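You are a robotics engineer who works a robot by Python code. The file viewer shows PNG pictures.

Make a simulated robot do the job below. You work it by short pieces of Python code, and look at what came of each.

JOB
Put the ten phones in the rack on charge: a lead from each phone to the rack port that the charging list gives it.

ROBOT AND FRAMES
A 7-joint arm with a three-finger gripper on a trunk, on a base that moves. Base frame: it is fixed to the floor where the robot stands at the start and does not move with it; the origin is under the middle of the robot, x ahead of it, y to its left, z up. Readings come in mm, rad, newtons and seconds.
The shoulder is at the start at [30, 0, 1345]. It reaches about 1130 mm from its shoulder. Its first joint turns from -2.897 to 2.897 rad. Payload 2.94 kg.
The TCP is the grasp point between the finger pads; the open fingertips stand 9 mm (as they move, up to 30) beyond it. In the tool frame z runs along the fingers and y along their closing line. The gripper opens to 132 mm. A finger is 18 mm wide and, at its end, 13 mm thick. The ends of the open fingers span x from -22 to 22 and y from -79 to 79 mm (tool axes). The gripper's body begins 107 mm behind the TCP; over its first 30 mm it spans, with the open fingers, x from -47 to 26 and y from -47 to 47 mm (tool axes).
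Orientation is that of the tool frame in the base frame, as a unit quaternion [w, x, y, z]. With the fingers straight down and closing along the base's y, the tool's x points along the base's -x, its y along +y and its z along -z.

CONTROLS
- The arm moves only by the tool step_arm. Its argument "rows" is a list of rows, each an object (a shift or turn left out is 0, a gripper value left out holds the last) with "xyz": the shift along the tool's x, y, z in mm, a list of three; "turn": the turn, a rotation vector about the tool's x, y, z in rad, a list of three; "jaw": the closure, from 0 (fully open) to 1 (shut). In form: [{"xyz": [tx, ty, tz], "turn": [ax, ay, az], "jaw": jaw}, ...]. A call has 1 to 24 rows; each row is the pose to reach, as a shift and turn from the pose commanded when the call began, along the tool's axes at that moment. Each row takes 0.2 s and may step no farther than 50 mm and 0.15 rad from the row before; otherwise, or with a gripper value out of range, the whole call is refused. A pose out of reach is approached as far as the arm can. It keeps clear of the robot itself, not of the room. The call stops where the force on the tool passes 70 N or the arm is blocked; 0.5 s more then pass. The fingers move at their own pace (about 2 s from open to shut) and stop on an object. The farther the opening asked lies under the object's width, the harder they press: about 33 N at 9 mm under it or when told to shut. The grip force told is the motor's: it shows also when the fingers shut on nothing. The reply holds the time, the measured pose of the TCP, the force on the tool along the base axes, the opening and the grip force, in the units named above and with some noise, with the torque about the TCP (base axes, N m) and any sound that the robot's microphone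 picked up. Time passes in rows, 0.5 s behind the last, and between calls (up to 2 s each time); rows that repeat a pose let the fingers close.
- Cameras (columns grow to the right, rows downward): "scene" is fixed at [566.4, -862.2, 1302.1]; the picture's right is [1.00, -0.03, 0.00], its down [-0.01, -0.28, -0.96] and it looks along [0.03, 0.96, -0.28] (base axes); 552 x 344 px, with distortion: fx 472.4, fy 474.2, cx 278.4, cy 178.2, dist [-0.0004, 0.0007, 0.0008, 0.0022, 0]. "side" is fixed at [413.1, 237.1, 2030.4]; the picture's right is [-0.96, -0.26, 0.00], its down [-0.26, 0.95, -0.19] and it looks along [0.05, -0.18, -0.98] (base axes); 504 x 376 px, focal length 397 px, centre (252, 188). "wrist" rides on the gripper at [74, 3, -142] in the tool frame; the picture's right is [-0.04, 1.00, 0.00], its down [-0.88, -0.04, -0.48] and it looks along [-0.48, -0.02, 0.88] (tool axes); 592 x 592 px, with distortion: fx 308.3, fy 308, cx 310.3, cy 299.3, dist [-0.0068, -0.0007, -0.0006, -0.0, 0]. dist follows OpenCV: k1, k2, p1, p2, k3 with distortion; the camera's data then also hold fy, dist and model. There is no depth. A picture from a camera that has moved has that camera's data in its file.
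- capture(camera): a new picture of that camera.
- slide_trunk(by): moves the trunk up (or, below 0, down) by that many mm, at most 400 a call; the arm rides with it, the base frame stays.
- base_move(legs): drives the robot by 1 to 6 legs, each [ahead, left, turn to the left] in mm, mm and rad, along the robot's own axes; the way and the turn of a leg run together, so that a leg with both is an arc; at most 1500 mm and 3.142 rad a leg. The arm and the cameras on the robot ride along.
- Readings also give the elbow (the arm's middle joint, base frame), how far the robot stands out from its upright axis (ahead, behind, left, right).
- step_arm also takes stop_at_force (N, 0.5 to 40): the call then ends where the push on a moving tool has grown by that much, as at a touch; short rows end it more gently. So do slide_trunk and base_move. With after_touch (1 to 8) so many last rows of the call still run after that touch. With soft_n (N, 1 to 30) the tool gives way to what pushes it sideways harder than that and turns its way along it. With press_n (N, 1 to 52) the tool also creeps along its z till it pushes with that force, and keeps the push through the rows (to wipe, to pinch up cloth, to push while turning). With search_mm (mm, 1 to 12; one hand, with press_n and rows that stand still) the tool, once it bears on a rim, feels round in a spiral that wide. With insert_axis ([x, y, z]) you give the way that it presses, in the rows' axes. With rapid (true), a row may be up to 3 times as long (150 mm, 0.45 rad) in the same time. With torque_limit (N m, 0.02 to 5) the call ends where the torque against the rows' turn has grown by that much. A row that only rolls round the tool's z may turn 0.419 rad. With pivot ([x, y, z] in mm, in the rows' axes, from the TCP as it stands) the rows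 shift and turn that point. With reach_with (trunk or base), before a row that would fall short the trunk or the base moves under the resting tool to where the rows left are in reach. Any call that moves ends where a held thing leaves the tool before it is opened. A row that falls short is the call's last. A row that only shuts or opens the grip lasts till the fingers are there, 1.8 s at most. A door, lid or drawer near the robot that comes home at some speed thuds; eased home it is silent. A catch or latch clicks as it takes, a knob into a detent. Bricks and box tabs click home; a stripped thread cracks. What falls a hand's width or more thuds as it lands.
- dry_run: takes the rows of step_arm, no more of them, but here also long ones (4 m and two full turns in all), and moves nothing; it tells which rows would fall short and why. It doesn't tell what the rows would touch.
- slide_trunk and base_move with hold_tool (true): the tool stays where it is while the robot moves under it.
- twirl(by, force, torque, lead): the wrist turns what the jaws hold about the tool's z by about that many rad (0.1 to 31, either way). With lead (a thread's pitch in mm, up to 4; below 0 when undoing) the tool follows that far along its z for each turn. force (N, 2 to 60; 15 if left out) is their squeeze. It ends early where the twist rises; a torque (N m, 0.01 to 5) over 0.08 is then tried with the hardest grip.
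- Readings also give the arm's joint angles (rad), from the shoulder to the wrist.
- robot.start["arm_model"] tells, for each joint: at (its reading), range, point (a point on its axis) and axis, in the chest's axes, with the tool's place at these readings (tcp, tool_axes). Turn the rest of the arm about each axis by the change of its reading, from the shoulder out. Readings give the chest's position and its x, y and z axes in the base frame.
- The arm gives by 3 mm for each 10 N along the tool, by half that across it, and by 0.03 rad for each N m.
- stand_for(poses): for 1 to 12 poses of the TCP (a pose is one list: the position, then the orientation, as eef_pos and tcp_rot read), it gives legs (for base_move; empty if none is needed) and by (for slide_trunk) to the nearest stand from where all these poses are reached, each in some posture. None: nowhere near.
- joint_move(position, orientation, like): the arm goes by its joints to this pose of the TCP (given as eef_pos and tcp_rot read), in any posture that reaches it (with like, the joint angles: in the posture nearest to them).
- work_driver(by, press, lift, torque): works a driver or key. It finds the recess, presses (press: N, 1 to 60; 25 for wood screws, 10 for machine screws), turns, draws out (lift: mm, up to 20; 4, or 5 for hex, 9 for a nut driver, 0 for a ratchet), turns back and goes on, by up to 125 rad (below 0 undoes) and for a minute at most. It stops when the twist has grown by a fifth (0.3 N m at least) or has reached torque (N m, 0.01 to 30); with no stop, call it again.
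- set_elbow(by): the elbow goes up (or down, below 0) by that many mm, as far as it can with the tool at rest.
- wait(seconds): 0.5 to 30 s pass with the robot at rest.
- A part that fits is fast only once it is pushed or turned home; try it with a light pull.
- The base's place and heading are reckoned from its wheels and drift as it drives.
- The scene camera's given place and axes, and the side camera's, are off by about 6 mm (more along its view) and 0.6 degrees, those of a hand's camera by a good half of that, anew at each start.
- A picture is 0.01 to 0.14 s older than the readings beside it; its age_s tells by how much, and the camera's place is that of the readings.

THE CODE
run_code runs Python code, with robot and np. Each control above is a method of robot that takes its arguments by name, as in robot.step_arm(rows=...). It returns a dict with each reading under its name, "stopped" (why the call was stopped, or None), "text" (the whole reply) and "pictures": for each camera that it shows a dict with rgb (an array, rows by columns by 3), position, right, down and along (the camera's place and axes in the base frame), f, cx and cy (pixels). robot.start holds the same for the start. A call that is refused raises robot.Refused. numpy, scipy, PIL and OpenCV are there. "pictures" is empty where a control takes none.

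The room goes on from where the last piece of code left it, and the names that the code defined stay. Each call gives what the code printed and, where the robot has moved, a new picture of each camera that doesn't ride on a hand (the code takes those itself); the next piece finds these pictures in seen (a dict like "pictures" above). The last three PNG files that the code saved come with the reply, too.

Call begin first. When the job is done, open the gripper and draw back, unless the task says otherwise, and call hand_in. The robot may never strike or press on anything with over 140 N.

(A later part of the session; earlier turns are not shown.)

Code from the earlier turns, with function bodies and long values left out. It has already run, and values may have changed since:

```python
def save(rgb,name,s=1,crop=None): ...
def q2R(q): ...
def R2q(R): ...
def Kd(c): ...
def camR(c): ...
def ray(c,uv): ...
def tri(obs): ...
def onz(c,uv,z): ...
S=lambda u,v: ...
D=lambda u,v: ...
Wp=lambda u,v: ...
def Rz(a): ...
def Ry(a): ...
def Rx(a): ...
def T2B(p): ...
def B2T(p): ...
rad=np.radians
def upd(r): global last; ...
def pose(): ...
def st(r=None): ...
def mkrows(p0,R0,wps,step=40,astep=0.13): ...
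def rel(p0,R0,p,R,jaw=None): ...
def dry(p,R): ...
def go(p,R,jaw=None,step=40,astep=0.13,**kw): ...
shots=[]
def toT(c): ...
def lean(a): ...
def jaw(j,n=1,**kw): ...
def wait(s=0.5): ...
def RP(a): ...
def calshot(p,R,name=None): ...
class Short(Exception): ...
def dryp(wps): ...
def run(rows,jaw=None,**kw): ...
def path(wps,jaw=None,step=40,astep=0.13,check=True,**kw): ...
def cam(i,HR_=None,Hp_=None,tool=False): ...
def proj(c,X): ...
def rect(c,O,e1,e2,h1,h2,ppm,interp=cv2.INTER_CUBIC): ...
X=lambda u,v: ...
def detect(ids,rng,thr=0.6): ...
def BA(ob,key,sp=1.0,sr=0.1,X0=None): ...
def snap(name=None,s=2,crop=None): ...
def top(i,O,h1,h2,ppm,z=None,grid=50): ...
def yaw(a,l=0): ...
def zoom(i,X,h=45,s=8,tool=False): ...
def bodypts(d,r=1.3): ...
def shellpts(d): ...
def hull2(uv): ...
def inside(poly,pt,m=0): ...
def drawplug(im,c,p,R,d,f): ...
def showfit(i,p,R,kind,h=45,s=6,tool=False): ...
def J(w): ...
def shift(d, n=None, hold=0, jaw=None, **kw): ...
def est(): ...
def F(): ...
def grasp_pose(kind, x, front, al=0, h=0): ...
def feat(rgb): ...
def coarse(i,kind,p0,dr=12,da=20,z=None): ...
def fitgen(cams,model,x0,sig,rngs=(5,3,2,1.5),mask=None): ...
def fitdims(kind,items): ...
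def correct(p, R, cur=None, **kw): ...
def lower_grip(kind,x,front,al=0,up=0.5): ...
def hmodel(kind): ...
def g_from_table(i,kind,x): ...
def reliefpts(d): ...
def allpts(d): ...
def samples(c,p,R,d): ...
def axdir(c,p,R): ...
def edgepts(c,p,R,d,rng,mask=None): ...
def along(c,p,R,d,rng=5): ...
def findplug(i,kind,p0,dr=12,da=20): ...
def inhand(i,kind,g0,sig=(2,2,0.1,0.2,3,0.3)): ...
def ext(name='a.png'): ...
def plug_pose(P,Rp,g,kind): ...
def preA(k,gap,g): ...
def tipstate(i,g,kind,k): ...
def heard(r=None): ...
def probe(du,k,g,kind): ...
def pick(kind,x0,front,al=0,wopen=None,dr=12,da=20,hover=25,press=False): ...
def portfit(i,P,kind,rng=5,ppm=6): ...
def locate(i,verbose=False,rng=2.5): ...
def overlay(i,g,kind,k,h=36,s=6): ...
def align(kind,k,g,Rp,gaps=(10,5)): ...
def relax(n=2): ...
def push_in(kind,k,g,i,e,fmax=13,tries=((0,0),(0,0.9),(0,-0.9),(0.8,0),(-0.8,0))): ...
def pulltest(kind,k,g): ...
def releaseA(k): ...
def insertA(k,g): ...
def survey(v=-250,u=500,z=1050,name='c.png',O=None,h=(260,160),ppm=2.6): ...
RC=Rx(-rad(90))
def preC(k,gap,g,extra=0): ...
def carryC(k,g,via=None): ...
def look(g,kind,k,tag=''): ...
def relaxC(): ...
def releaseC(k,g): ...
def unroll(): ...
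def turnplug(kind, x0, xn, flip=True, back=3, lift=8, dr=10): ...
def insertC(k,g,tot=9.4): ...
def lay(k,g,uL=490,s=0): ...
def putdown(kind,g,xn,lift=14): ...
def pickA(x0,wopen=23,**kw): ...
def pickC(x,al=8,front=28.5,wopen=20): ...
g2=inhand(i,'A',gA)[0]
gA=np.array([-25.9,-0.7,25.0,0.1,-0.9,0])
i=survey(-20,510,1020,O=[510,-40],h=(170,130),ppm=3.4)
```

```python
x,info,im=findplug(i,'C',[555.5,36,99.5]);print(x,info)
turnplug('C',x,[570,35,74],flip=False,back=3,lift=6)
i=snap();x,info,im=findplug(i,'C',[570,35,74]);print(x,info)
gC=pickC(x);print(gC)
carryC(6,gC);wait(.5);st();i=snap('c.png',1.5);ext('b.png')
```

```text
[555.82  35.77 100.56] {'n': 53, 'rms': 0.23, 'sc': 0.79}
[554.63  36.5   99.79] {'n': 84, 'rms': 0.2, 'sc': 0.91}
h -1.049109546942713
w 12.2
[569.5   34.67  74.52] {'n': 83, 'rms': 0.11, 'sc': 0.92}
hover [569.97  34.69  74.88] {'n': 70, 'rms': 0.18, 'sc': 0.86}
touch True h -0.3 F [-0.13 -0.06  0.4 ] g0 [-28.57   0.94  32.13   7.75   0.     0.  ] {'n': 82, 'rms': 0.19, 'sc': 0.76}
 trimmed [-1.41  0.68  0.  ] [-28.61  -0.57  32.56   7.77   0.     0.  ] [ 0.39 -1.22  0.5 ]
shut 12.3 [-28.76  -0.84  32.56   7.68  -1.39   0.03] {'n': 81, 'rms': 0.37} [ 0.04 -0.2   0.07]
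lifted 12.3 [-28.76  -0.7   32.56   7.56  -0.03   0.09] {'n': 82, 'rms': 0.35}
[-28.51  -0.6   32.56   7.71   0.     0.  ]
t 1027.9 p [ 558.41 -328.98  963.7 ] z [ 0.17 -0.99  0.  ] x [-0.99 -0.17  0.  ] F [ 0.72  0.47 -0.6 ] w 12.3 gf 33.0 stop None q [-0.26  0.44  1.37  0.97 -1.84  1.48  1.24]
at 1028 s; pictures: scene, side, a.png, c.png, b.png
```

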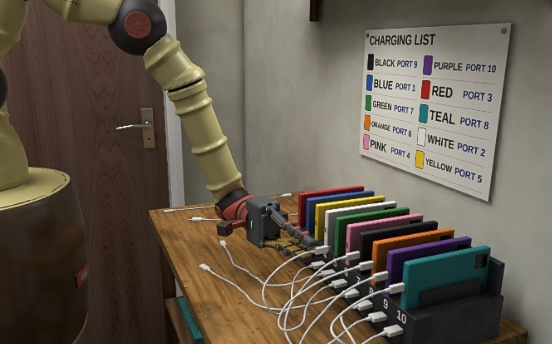

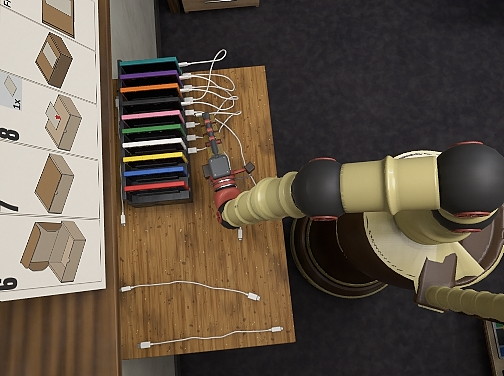

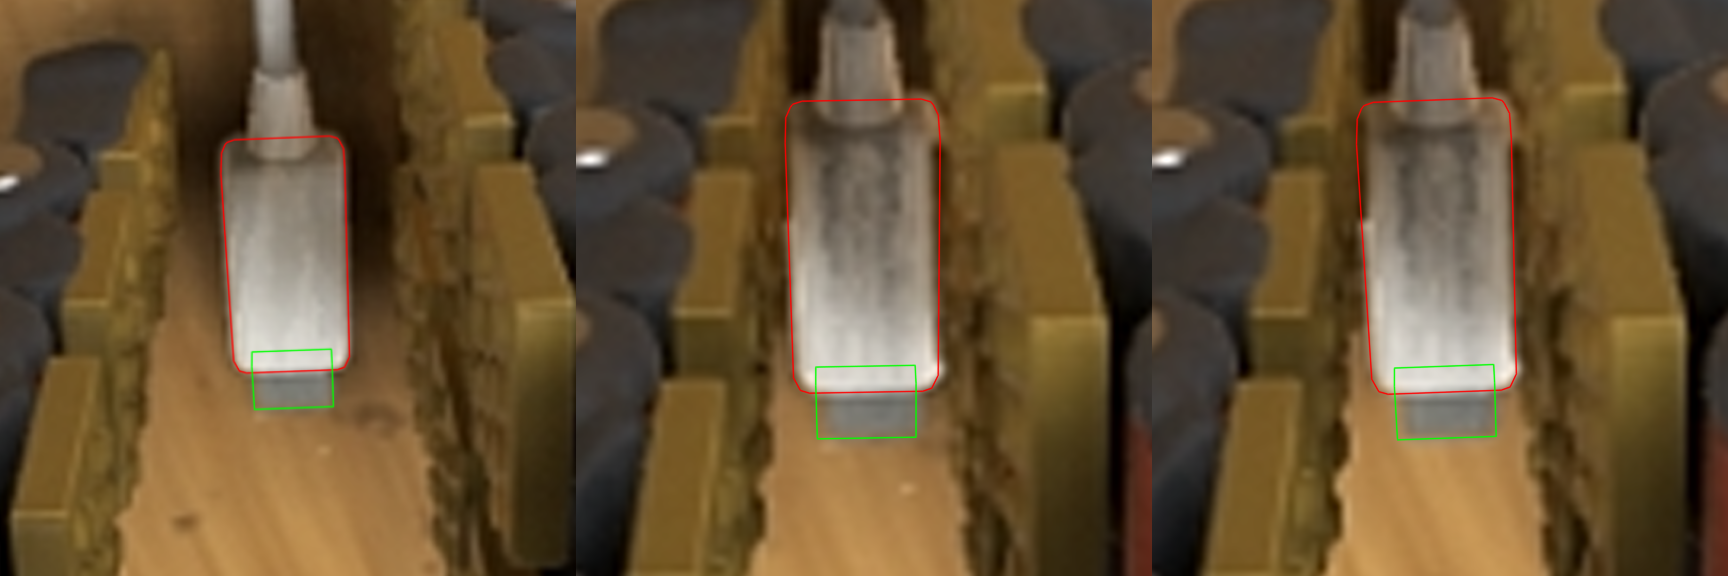

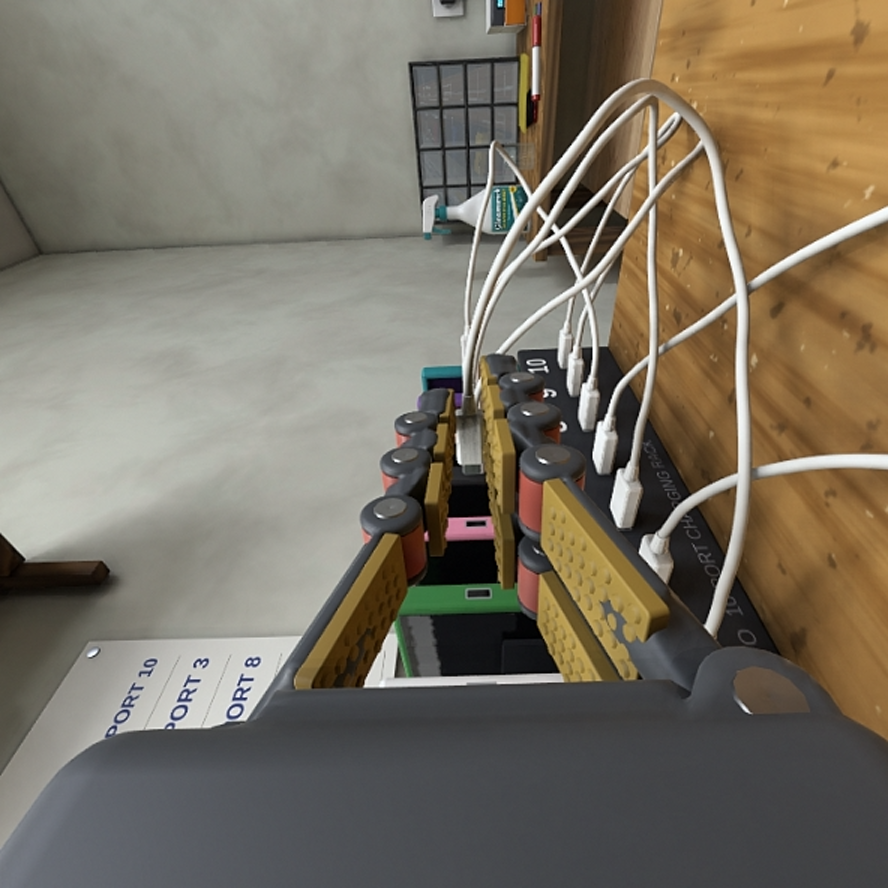

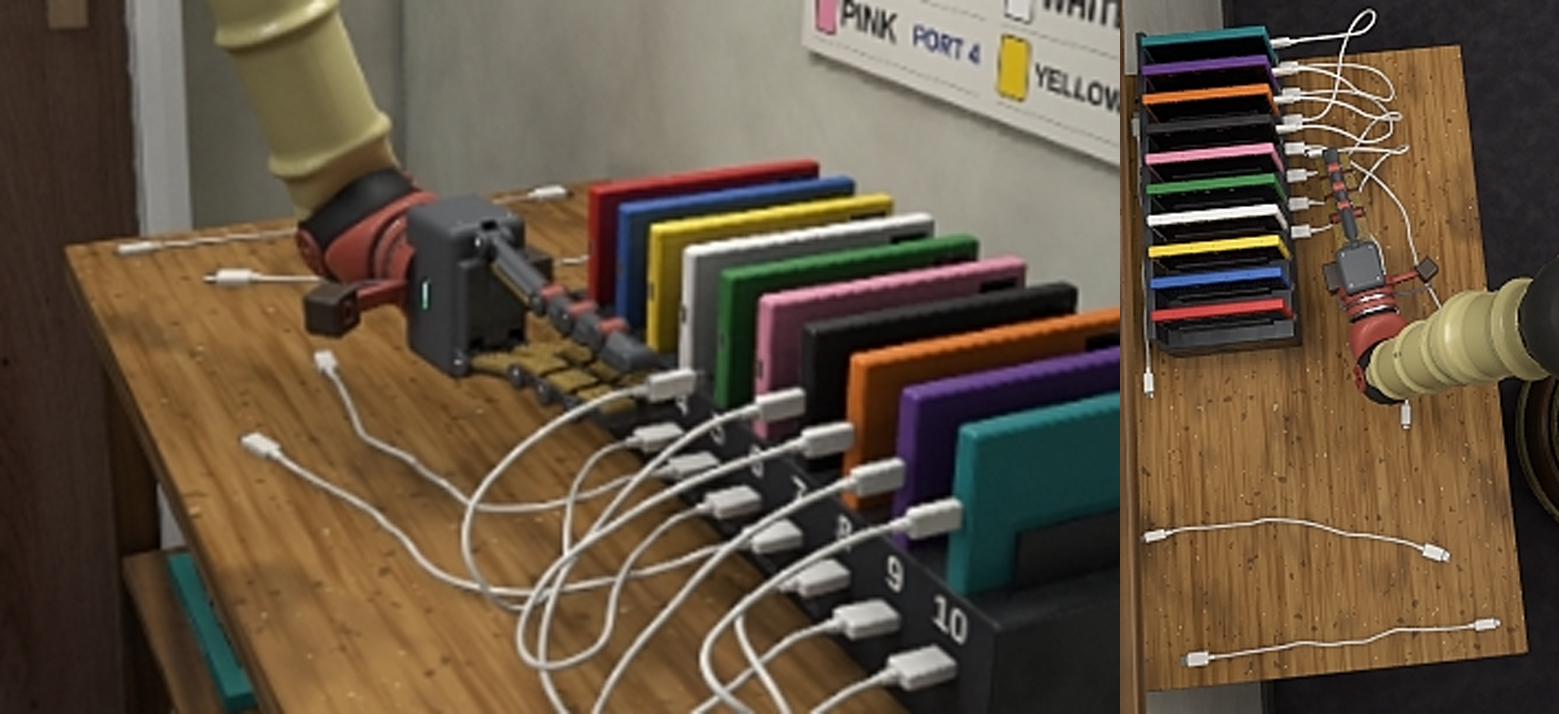

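```python
def blend(g):
    g=g.copy();zexp=27.9+(-g[0])*np.tan(rad(g[3]))
    dz=0.55*(zexp-g[2]);g[2]+=dz;g[0]-=0.58*dz;return g
gC=blend(gC);print(gC)
insertC(6,gC)
i=survey(-150,480,1020,O=[500,-170],h=(200,130),ppm=3)
```

```text
[-28.25  -0.6   32.12   7.71   0.     0.  ]
start tip [-34.05   0.04   1.41] ang [-0.1   0.02  2.07] F [-0.02  0.12  0.29] M [ 0.02 -0.01  0.  ] C5C6 [] 
gap15 tip [-14.64   0.12   0.31] ang [ 0.3  -0.08  2.07] F [-0.84  0.32 -0.6 ] M [0.   0.01 0.01] C4C5C6 [] 
gap6 tip [-6.12 -0.1   0.08] ang [-0.25  0.21  1.23] F [ 0.21 -0.29 -0.8 ] M [-0.04 -0.    0.02] C4C5C6 [] 
trim tip [-3.11 -0.22  0.03] ang [-0.2   0.19  1.21] F [-0.06  0.03  0.19] M [ 0.06 -0.01  0.02] C4C5 [] 
touch tip [ 2.42  0.34 -0.21] ang [-0.18  0.33  0.85] F [-0.3  -1.06 -0.9 ] M [ 0.02  0.   -0.04] C4C5 [] STOP
push tip [ 5.78  0.05 -0.26] ang [-0.55 -0.1   0.85] F [-7.19 -0.01  2.6 ] M [-0.07 -0.08 -0.2 ] C4C5 ['heard: snap'] 
relaxed tip [ 5.93  0.32 -0.28] ang [-0.37  0.03  1.39] F [-0.83  0.62 -1.45] M [ 0.03  0.07 -0.06] C4C5 [] 
pull tip [ 5.93  0.32 -0.26] ang [-0.36  0.03  1.39] F [-0.71  0.06 -1.33] M [ 0.01  0.04 -0.05] C4C5 []
at 1053 s; pictures: scene, side, a.png, b.png, c.png
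```

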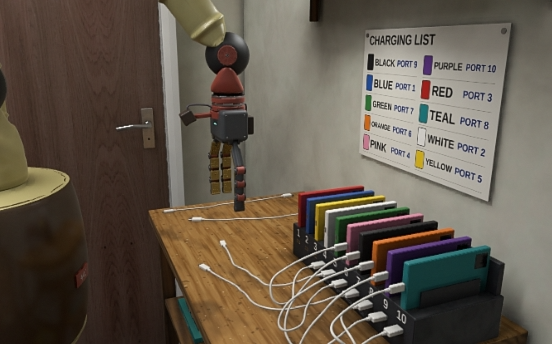

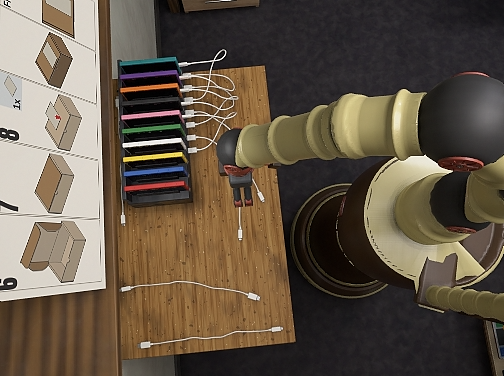

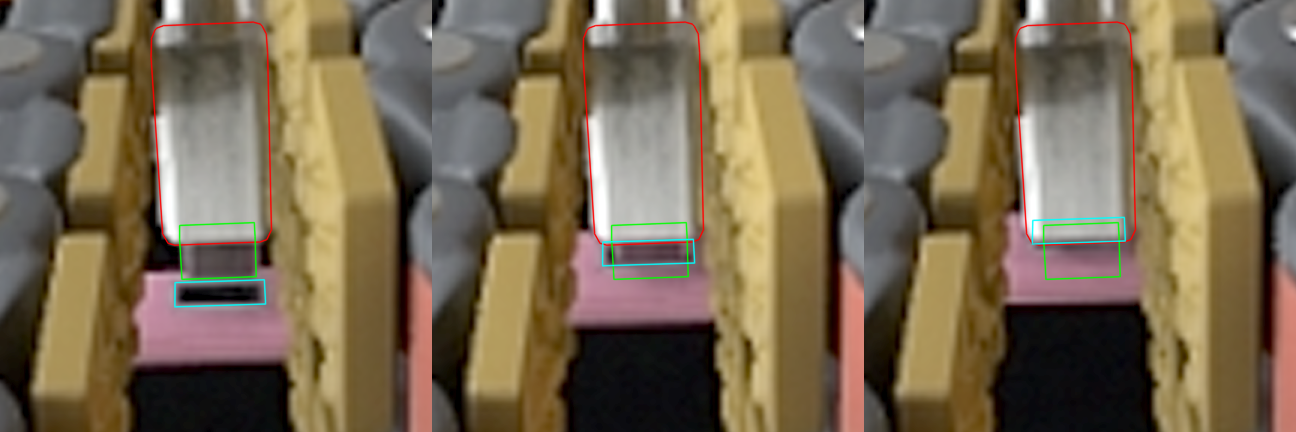

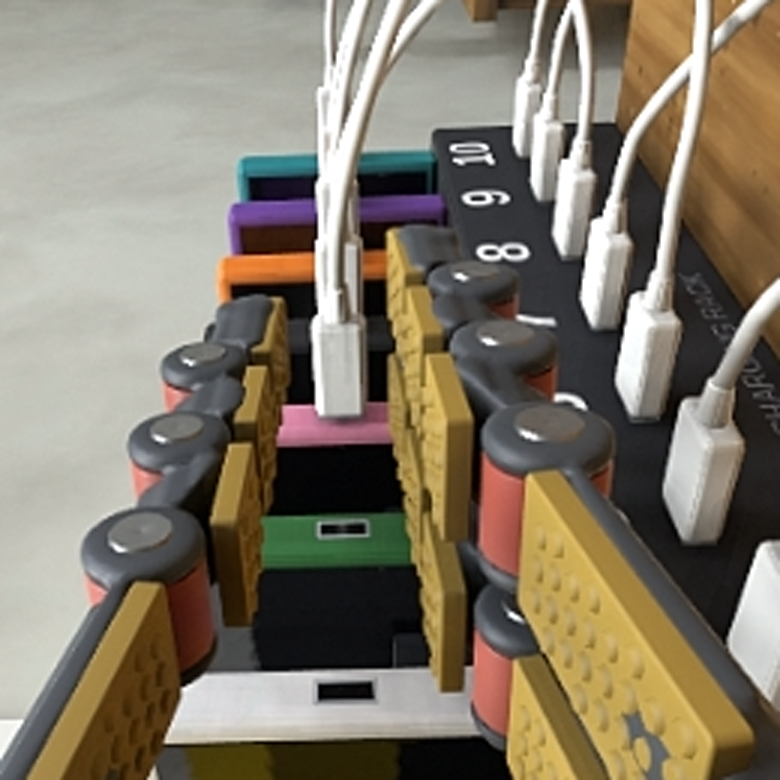

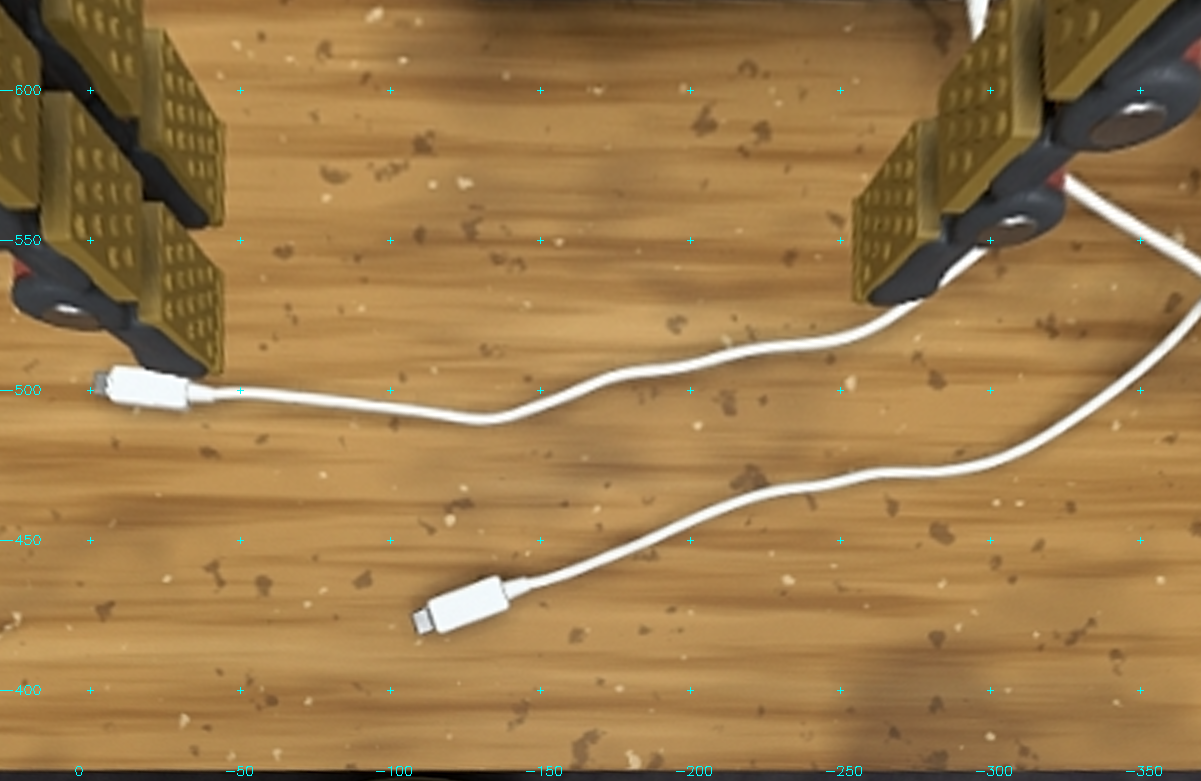

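```python
def insertC(k,g,tot=9.4):
    i,e=align('C',k,g,Rz(rad(max(0,tot-g[3])))@RC,gaps=(15,6))
    ok,e=push_in('C',k,g,i,e,fmax=11,tries=((0,0),(0.7,0),(-0.7,0)))
    if not ok: raise Short('no snap')
    if -F()[0]<9:
        shift([1.2,0,0],3,hold=2,stop_at_force=5);look(g,'C',k,'home')
    i=releaseC(k,g);save(shots[i]['rgb'],'b.png',3,(200,160,460,420))
    unroll()
x,info,im=findplug(i,'C',[424,-114,111]);print(x,info)
gC=blend(pickC(x));print(gC)
carryC(5,gC);wait(.5);st();i=snap('c.png',1.5);ext('b.png')
```

```text
[ 424.37 -114.26  110.31] {'n': 63, 'rms': 0.19, 'sc': 0.87}
hover [ 423.35 -113.35  109.79] {'n': 70, 'rms': 0.15, 'sc': 0.89}
touch True h -0.4 F [ 0.5  -0.09 -0.5 ] g0 [-27.74  -0.27  32.13   8.01   0.     0.  ] {'n': 84, 'rms': 0.22, 'sc': 0.92}
shut 11.8 [-28.    -0.72  32.15   7.86  -0.67   0.05] {'n': 84, 'rms': 0.29} [-0.16 -0.27  0.69]
lifted 11.8 [-28.01  -0.73  32.14   7.72  -0.8    0.1 ] {'n': 84, 'rms': 0.31}
[-27.63  -0.6   31.92   7.87   0.     0.  ]
t 1074.7 p [ 558.63 -291.45  963.3 ] z [ 0.17 -0.99 -0.01] x [-0.99 -0.17  0.  ] F [ 0.69 -0.16  0.3 ] w 11.8 gf 32.8 stop None q [-0.34  0.43  1.4   0.96 -1.76  1.49  1.23]
at 1075 s; pictures: scene, side, a.png, c.png, b.png
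```

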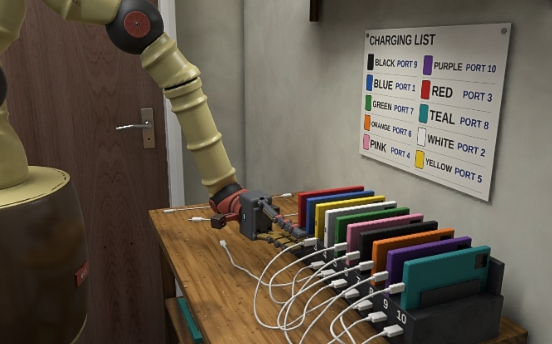

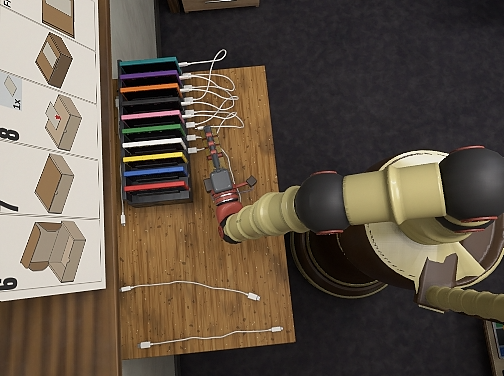

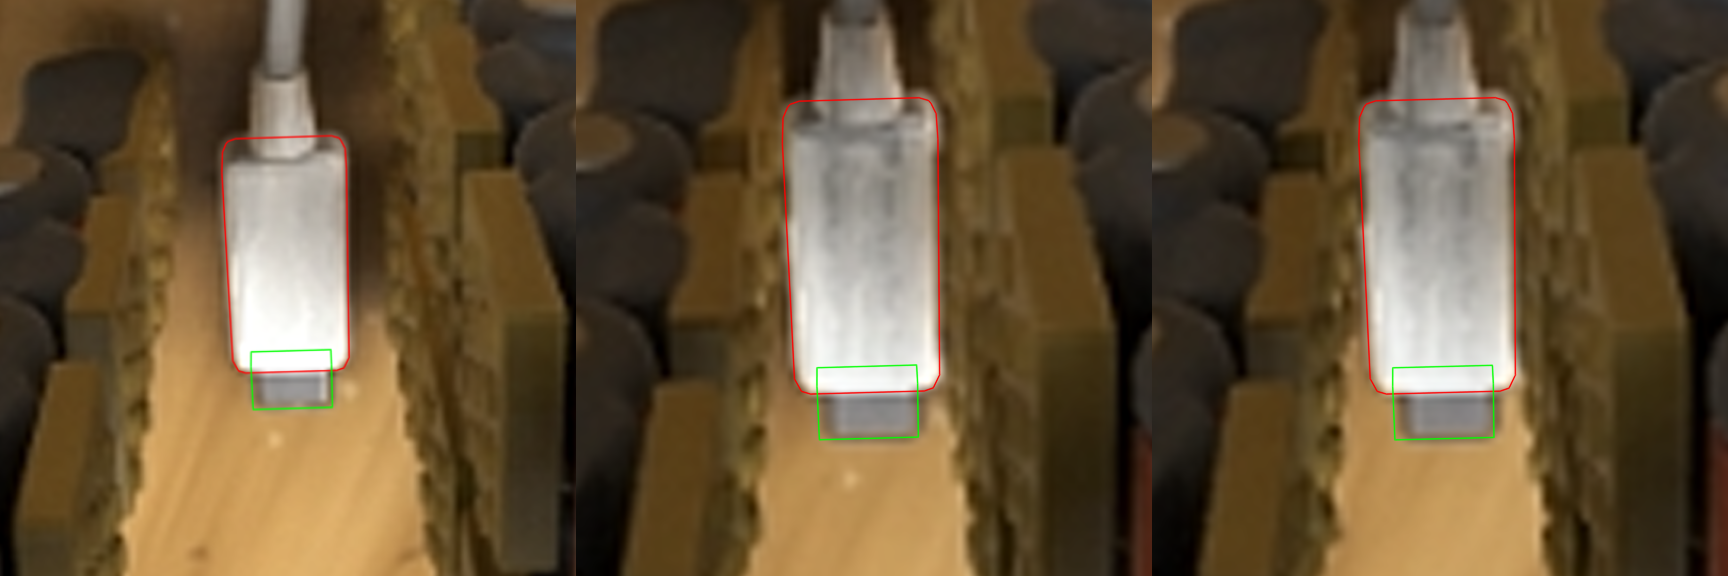

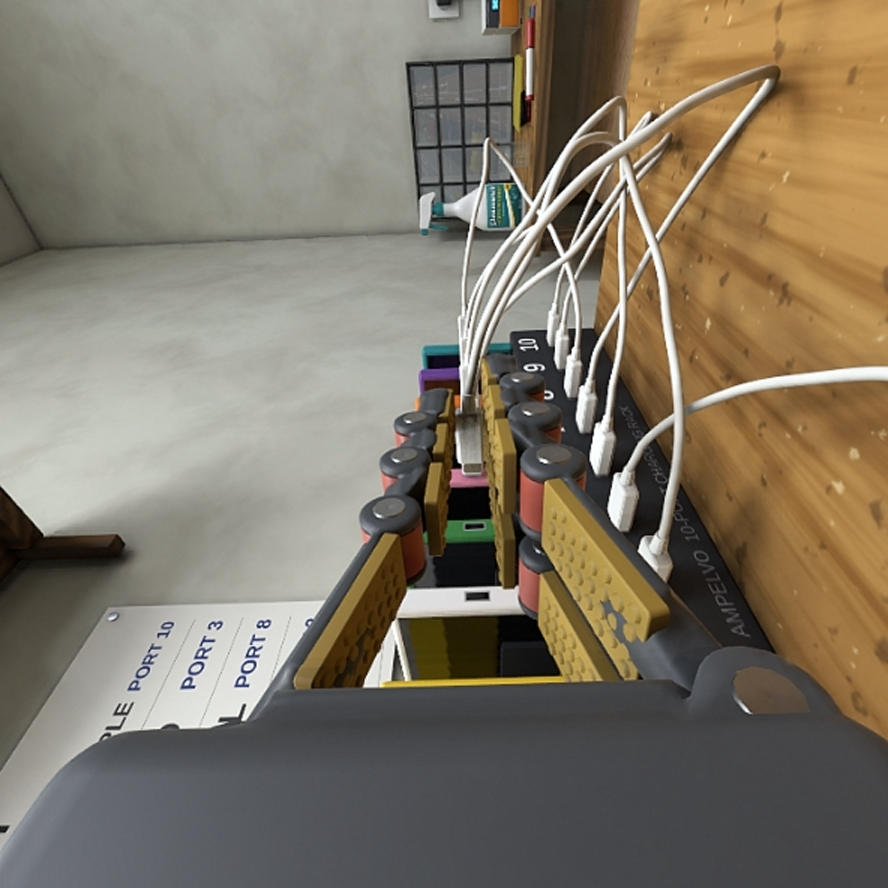

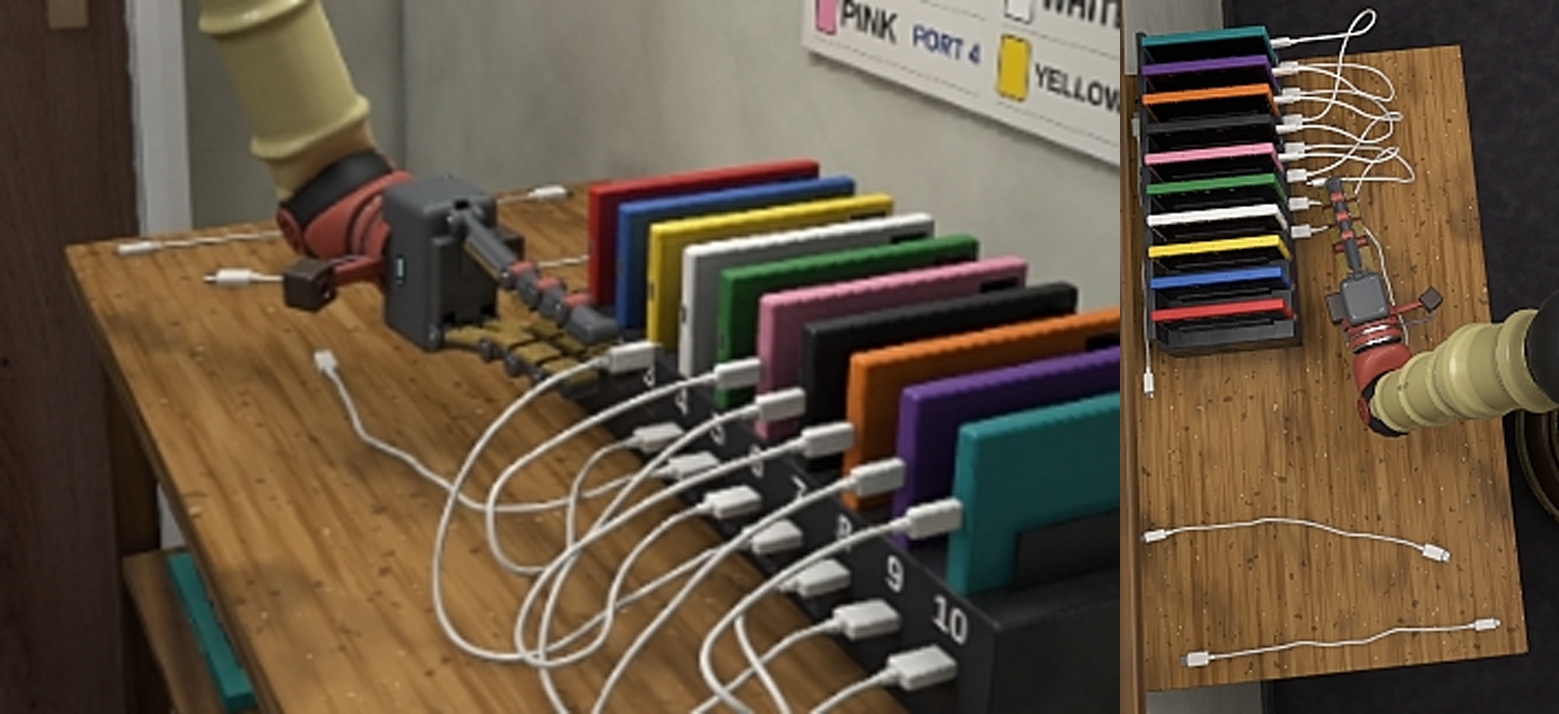

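```python
insertC(5,gC,tot=9.8)
i=survey(100,540,1080,O=[620,70],h=(250,250),ppm=2.2)
```

```text
start tip [-35.17  -1.05   0.64] ang [0.37 0.27 1.96] F [-0.4  -0.16  0.04] M [-0.02  0.02  0.  ] C4C5 [] 
gap15 tip [-15.24   0.28   0.3 ] ang [ 0.15 -0.1   1.98] F [-0.79 -0.66 -0.2 ] M [-0.01  0.01  0.02] C3C4C5 [] 
gap6 tip [-6.5   0.39 -0.28] ang [-0.31  0.2   1.95] F [-0.74 -0.25 -0.5 ] M [ 0.   -0.02  0.01] C3C4C5 [] 
trim tip [-3.16  0.56  0.11] ang [-0.41  0.17  1.96] F [ 0.02 -0.11 -0.15] M [0.01 0.05 0.02] C3C4 [] 
trim tip [-3.29 -0.57  0.16] ang [-0.34  0.13  1.95] F [-0.01 -0.16 -0.08] M [-0.03  0.   -0.02] C3C4C5 [] 
trim tip [-3.28 -0.6   0.16] ang [-0.33  0.13  1.95] F [-0.02 -0.44  0.39] M [-0.02 -0.    0.  ] C3C4C5 [] 
touch tip [ 3.12 -0.64 -0.04] ang [-0.41  0.26  1.52] F [-0.95  0.04 -1.  ] M [ 0.02 -0.02 -0.02] C3C4 [] STOP
push tip [ 6.51 -0.78  0.12] ang [-0.54  0.28  1.22] F [-6.84  0.6   0.7 ] M [ 0.01 -0.01 -0.15] C3C4 ['heard: snap'] 
home tip [ 6.71 -0.51  0.09] ang [-0.49  0.34  1.18] F [-6.95  1.27  0.37] M [-0.01 -0.05 -0.18] C3C4 [] 
relaxed tip [ 7.03 -0.41  0.08] ang [-0.41  0.35  1.53] F [-0.46 -0.13 -0.91] M [0.04 0.05 0.01] C3C4 [] 
pull tip [ 7.02 -0.41  0.09] ang [-0.41  0.34  1.53] F [-0.42 -0.03 -1.09] M [ 0.05  0.01 -0.03] C3C4 []
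at 1104 s; pictures: scene, side, a.png, b.png, c.png
```

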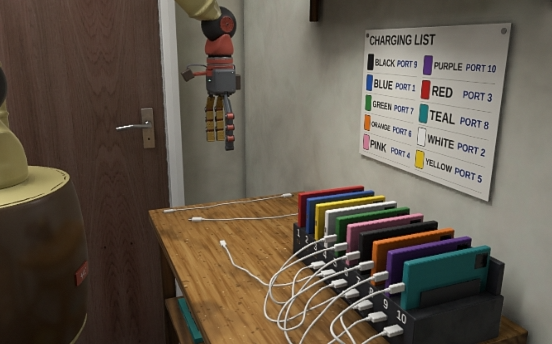

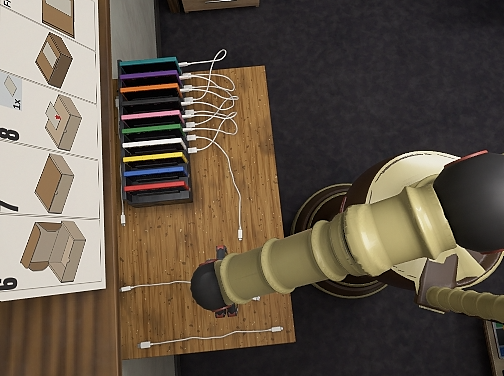

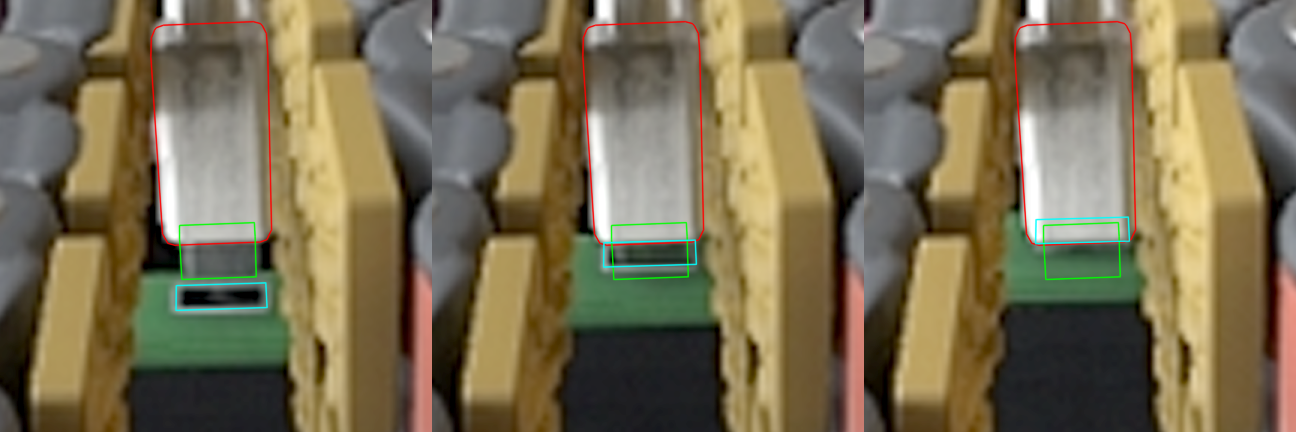

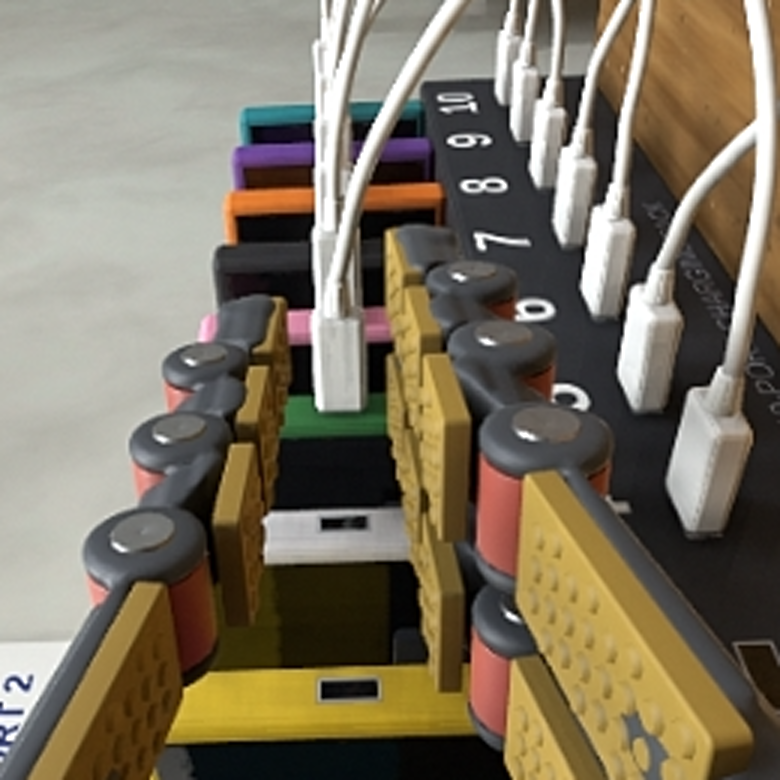

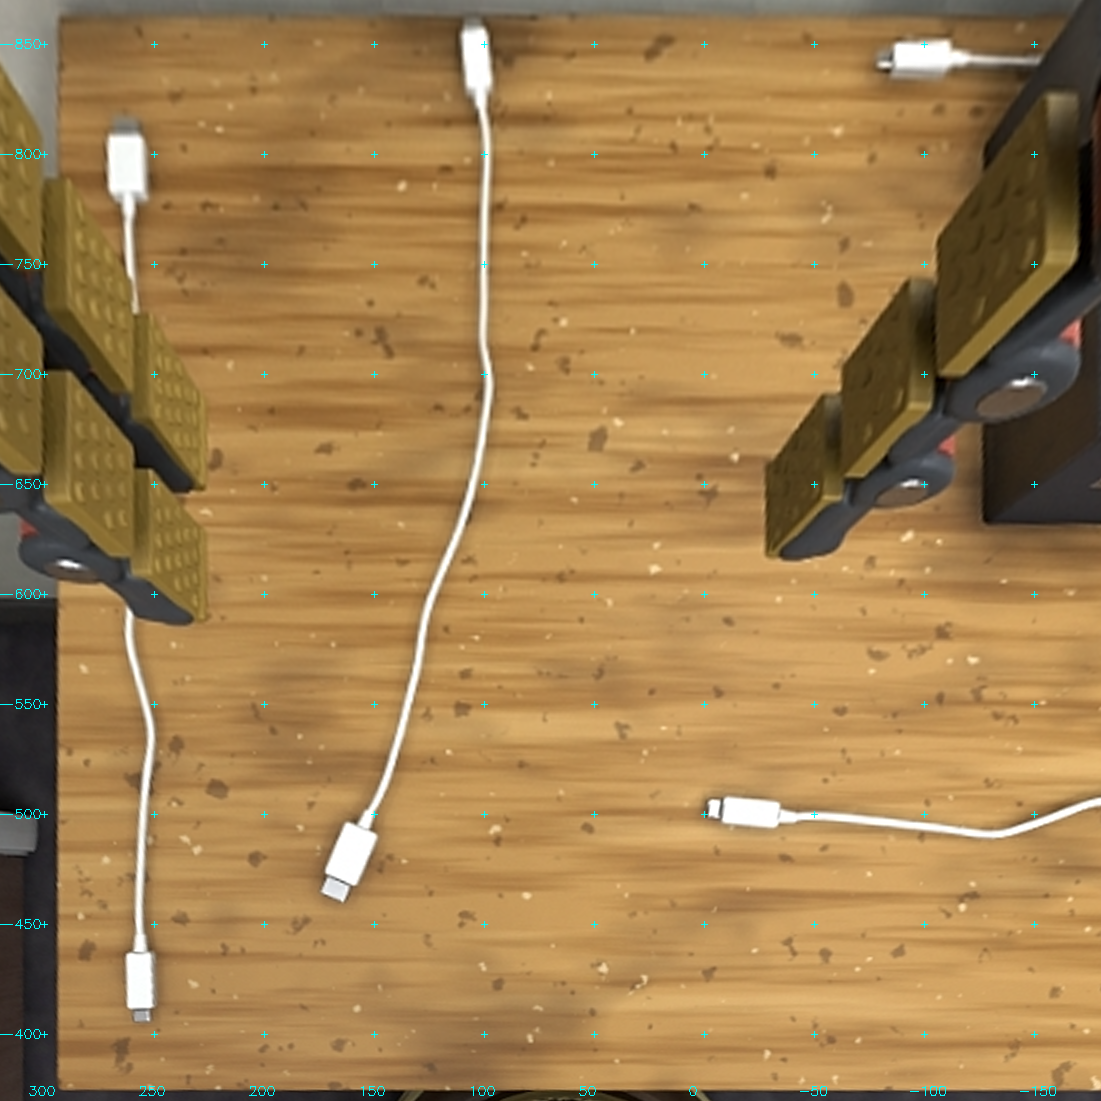

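```python
import inspect
print(st())
i=survey(120,540,1120,O=[600,100],h=(260,260),ppm=2)
```

```text
t 1103.7 p [ 539.8  100.3 1082.4] z [ 0.  0. -1.] x [-1.  0. -0.] F [-0.56  0.22  0.4 ] w 110.2 gf 0.0 stop None q [-0.58  0.01  0.73  1.57  0.01  0.83  0.21]
None
at 1105 s; pictures: scene, side, c.png
```

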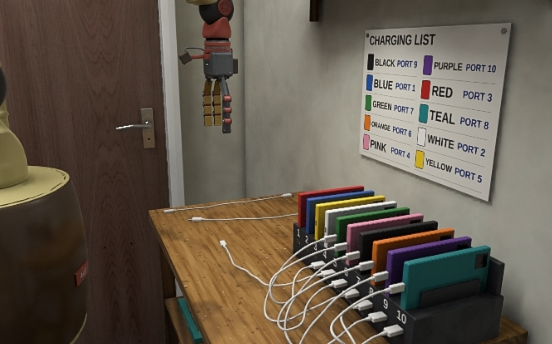

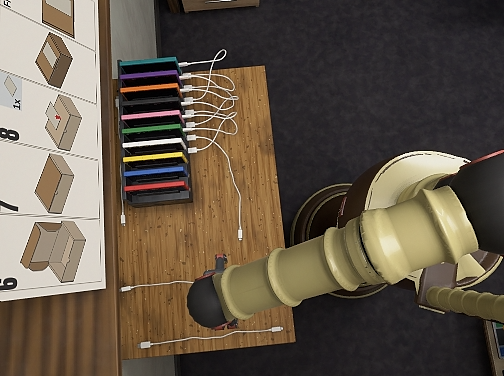

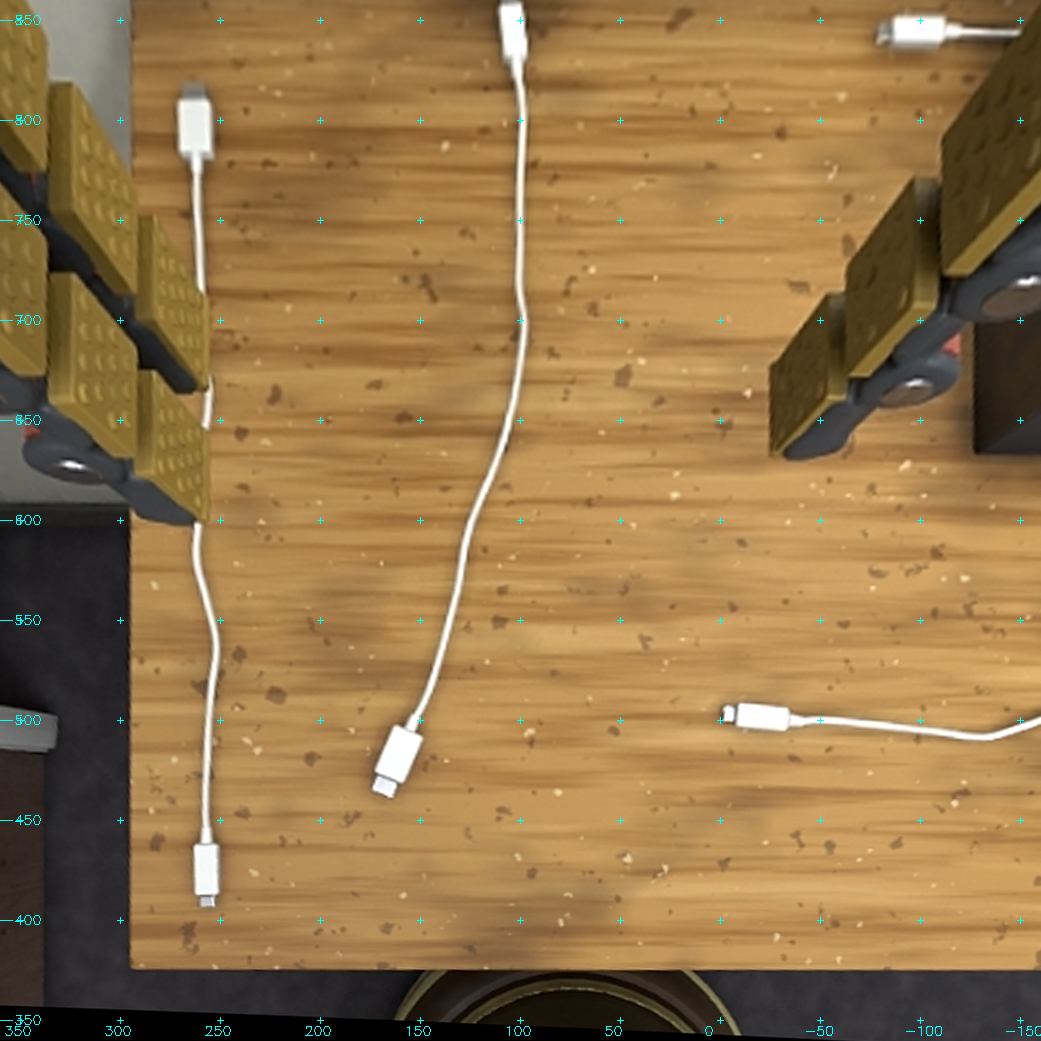

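```python
x,info,im=findplug(i,'A',[470,165,157]);print(x,info)
x[2]=157+(x[2]-157+180)%360-180
go([520,140,1060],yaw(80),step=30)
print(dryp([grasp_pose('A',x,26,0,75)]))
gA=pickA(x);print(gA);st()
```

```text
[471.66 165.65 156.93] {'n': 58, 'rms': 0.2, 'sc': 0.87}
every row is in reach
hover [469.04 165.25 156.38] {'n': 83, 'rms': 0.18, 'sc': 0.91}
touch True h -0.6 F [-0.37  1.   -0.4 ] g0 [-26.04   0.87  24.19  -0.23   0.     0.  ] {'n': 104, 'rms': 0.24, 'sc': 0.9}
shut 15.9 [-25.89  -0.46  24.3   -0.22  -0.45   0.01] {'n': 103, 'rms': 0.26} [-0.18 -0.14  0.05]
lifted 15.9 [-25.91  -0.4   24.42  -0.21  -0.34   0.05] {'n': 103, 'rms': 0.27}
[-25.91  -0.4   24.74  -0.21  -0.34   0.05]
t 1118.4 p [493.9  157.46 891.2 ] z [ 0. -0. -1.] x [ 0.92 -0.4   0.  ] F [0.29 0.75 0.2 ] w 15.9 gf 33.2 stop None q [-0.72  0.21  0.9   1.56 -0.01  0.46 -2.37]
at 1118 s; pictures: scene, side, a.png
```

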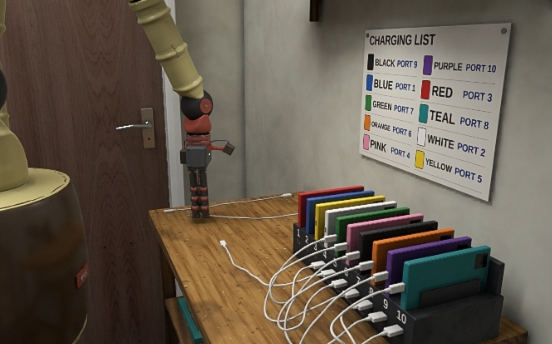

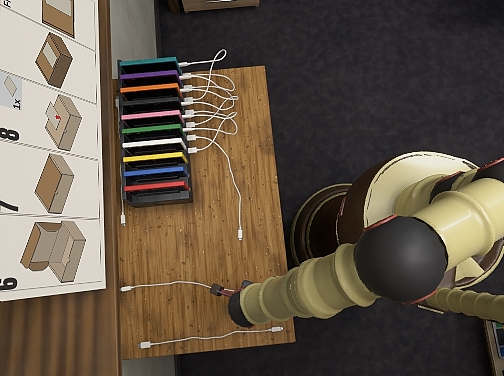

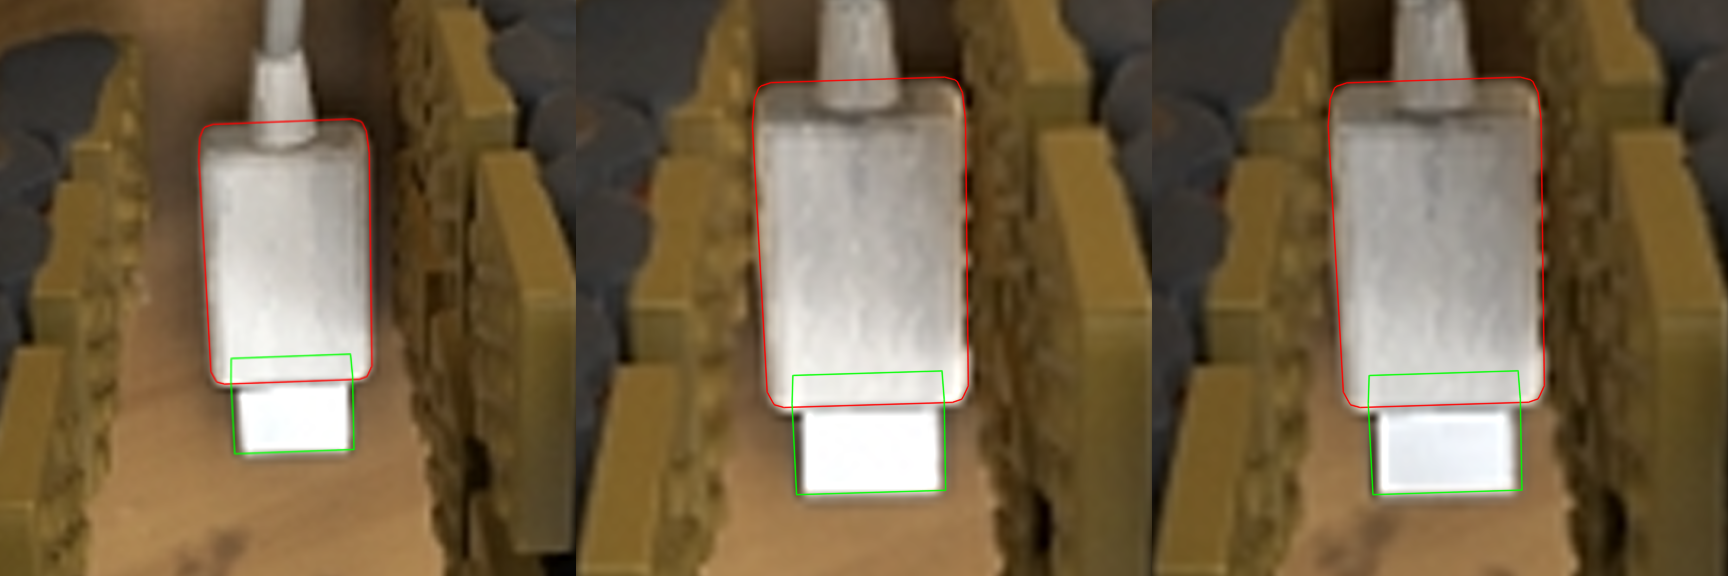

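```python
path([([510,150,980],yaw(150)),([550,130,1150],yaw(130)),([555,120,1272],yaw(100))],step=12,astep=0.08)
go([550,120,1272],yaw(0),step=12,astep=0.1)
go([540,115,1270],yaw(-90),step=12,astep=0.1);wait(1.5);st()
i=snap();g,info,im=inhand(i,'A',gA);print(g,info);ext('a.png')
```

```text
t 1135.7 p [ 539.66  114.93 1269.  ] z [ 0.01 -0.   -1.  ] x [ 0.01  1.   -0.  ] F [-0.01  0.54  0.1 ] w 15.9 gf 33.0 stop None q [-0.61 -0.05  0.47  1.5  -0.    1.22  1.82]
[-26.24  -0.65  24.83  -0.22  -0.48   0.07] {'n': 103, 'rms': 0.36}
at 1136 s; pictures: scene, side, a.png
```

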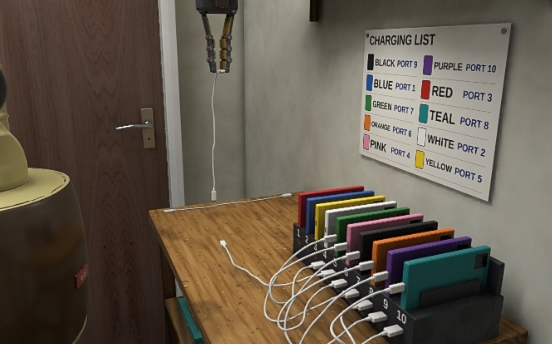

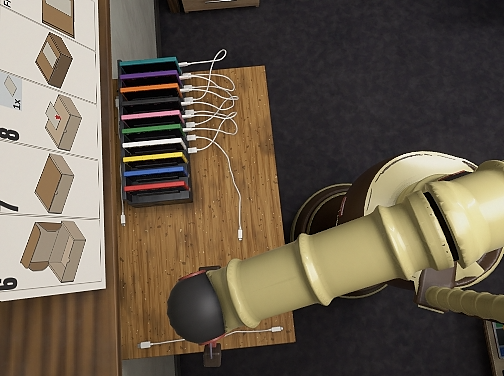

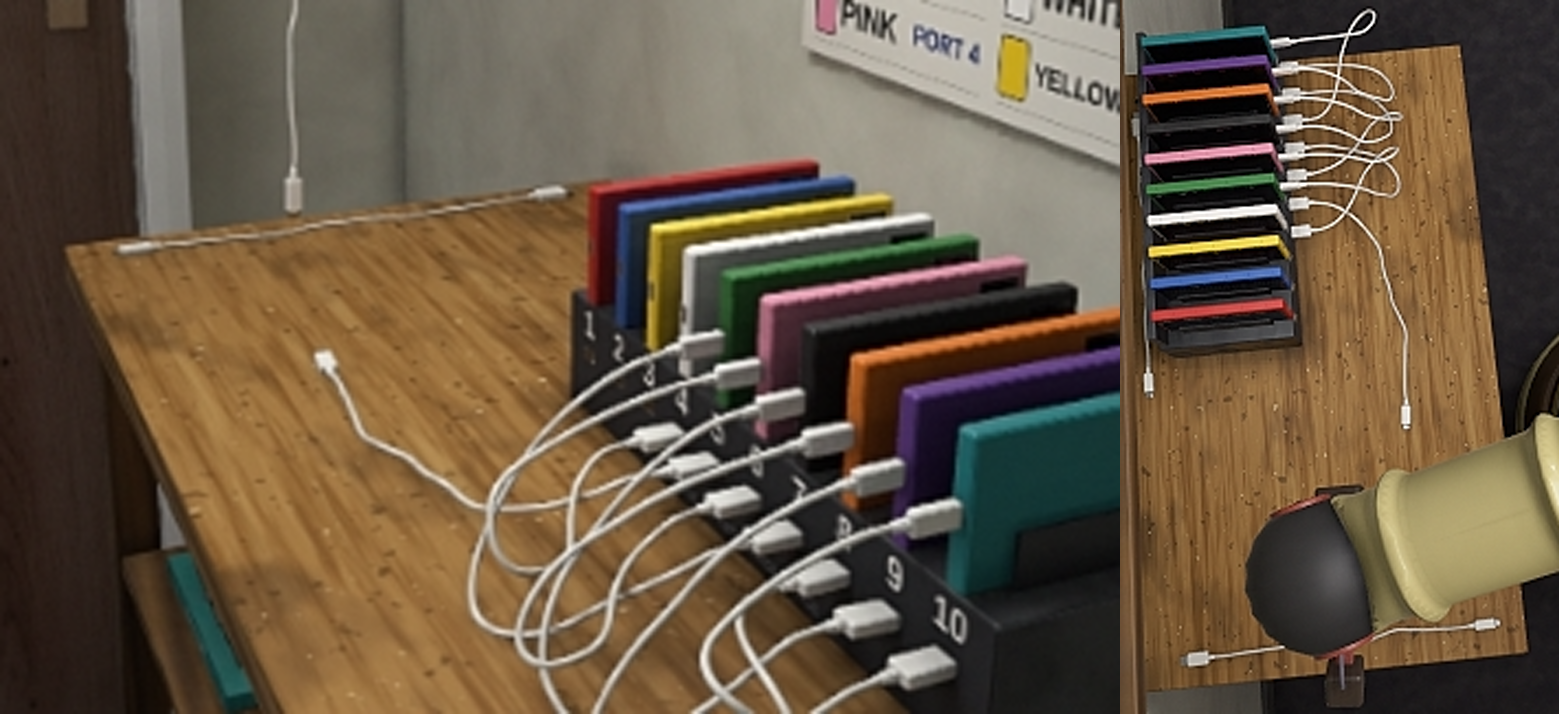

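```python
lay(3,gA,uL=538,s=40);wait(.5);st()
i=snap('b.png',1.5);g,info,im=inhand(i,'A',gA);print(g,info);ext('a.png')
```

```text
t 1150.9 p [ 571.8  -237.04  918.6 ] z [ 0. -0. -1.] x [-1. -0. -0.] F [-0.2  -0.24 -0.5 ] w 15.9 gf 32.7 stop None q [ 0.02  0.39  0.72  1.4  -0.01  0.63 -0.39]
[-26.92  -0.69  24.78  -0.37  -0.82   0.1 ] {'n': 104, 'rms': 0.33}
at 1151 s; pictures: scene, side, b.png, a.png
```

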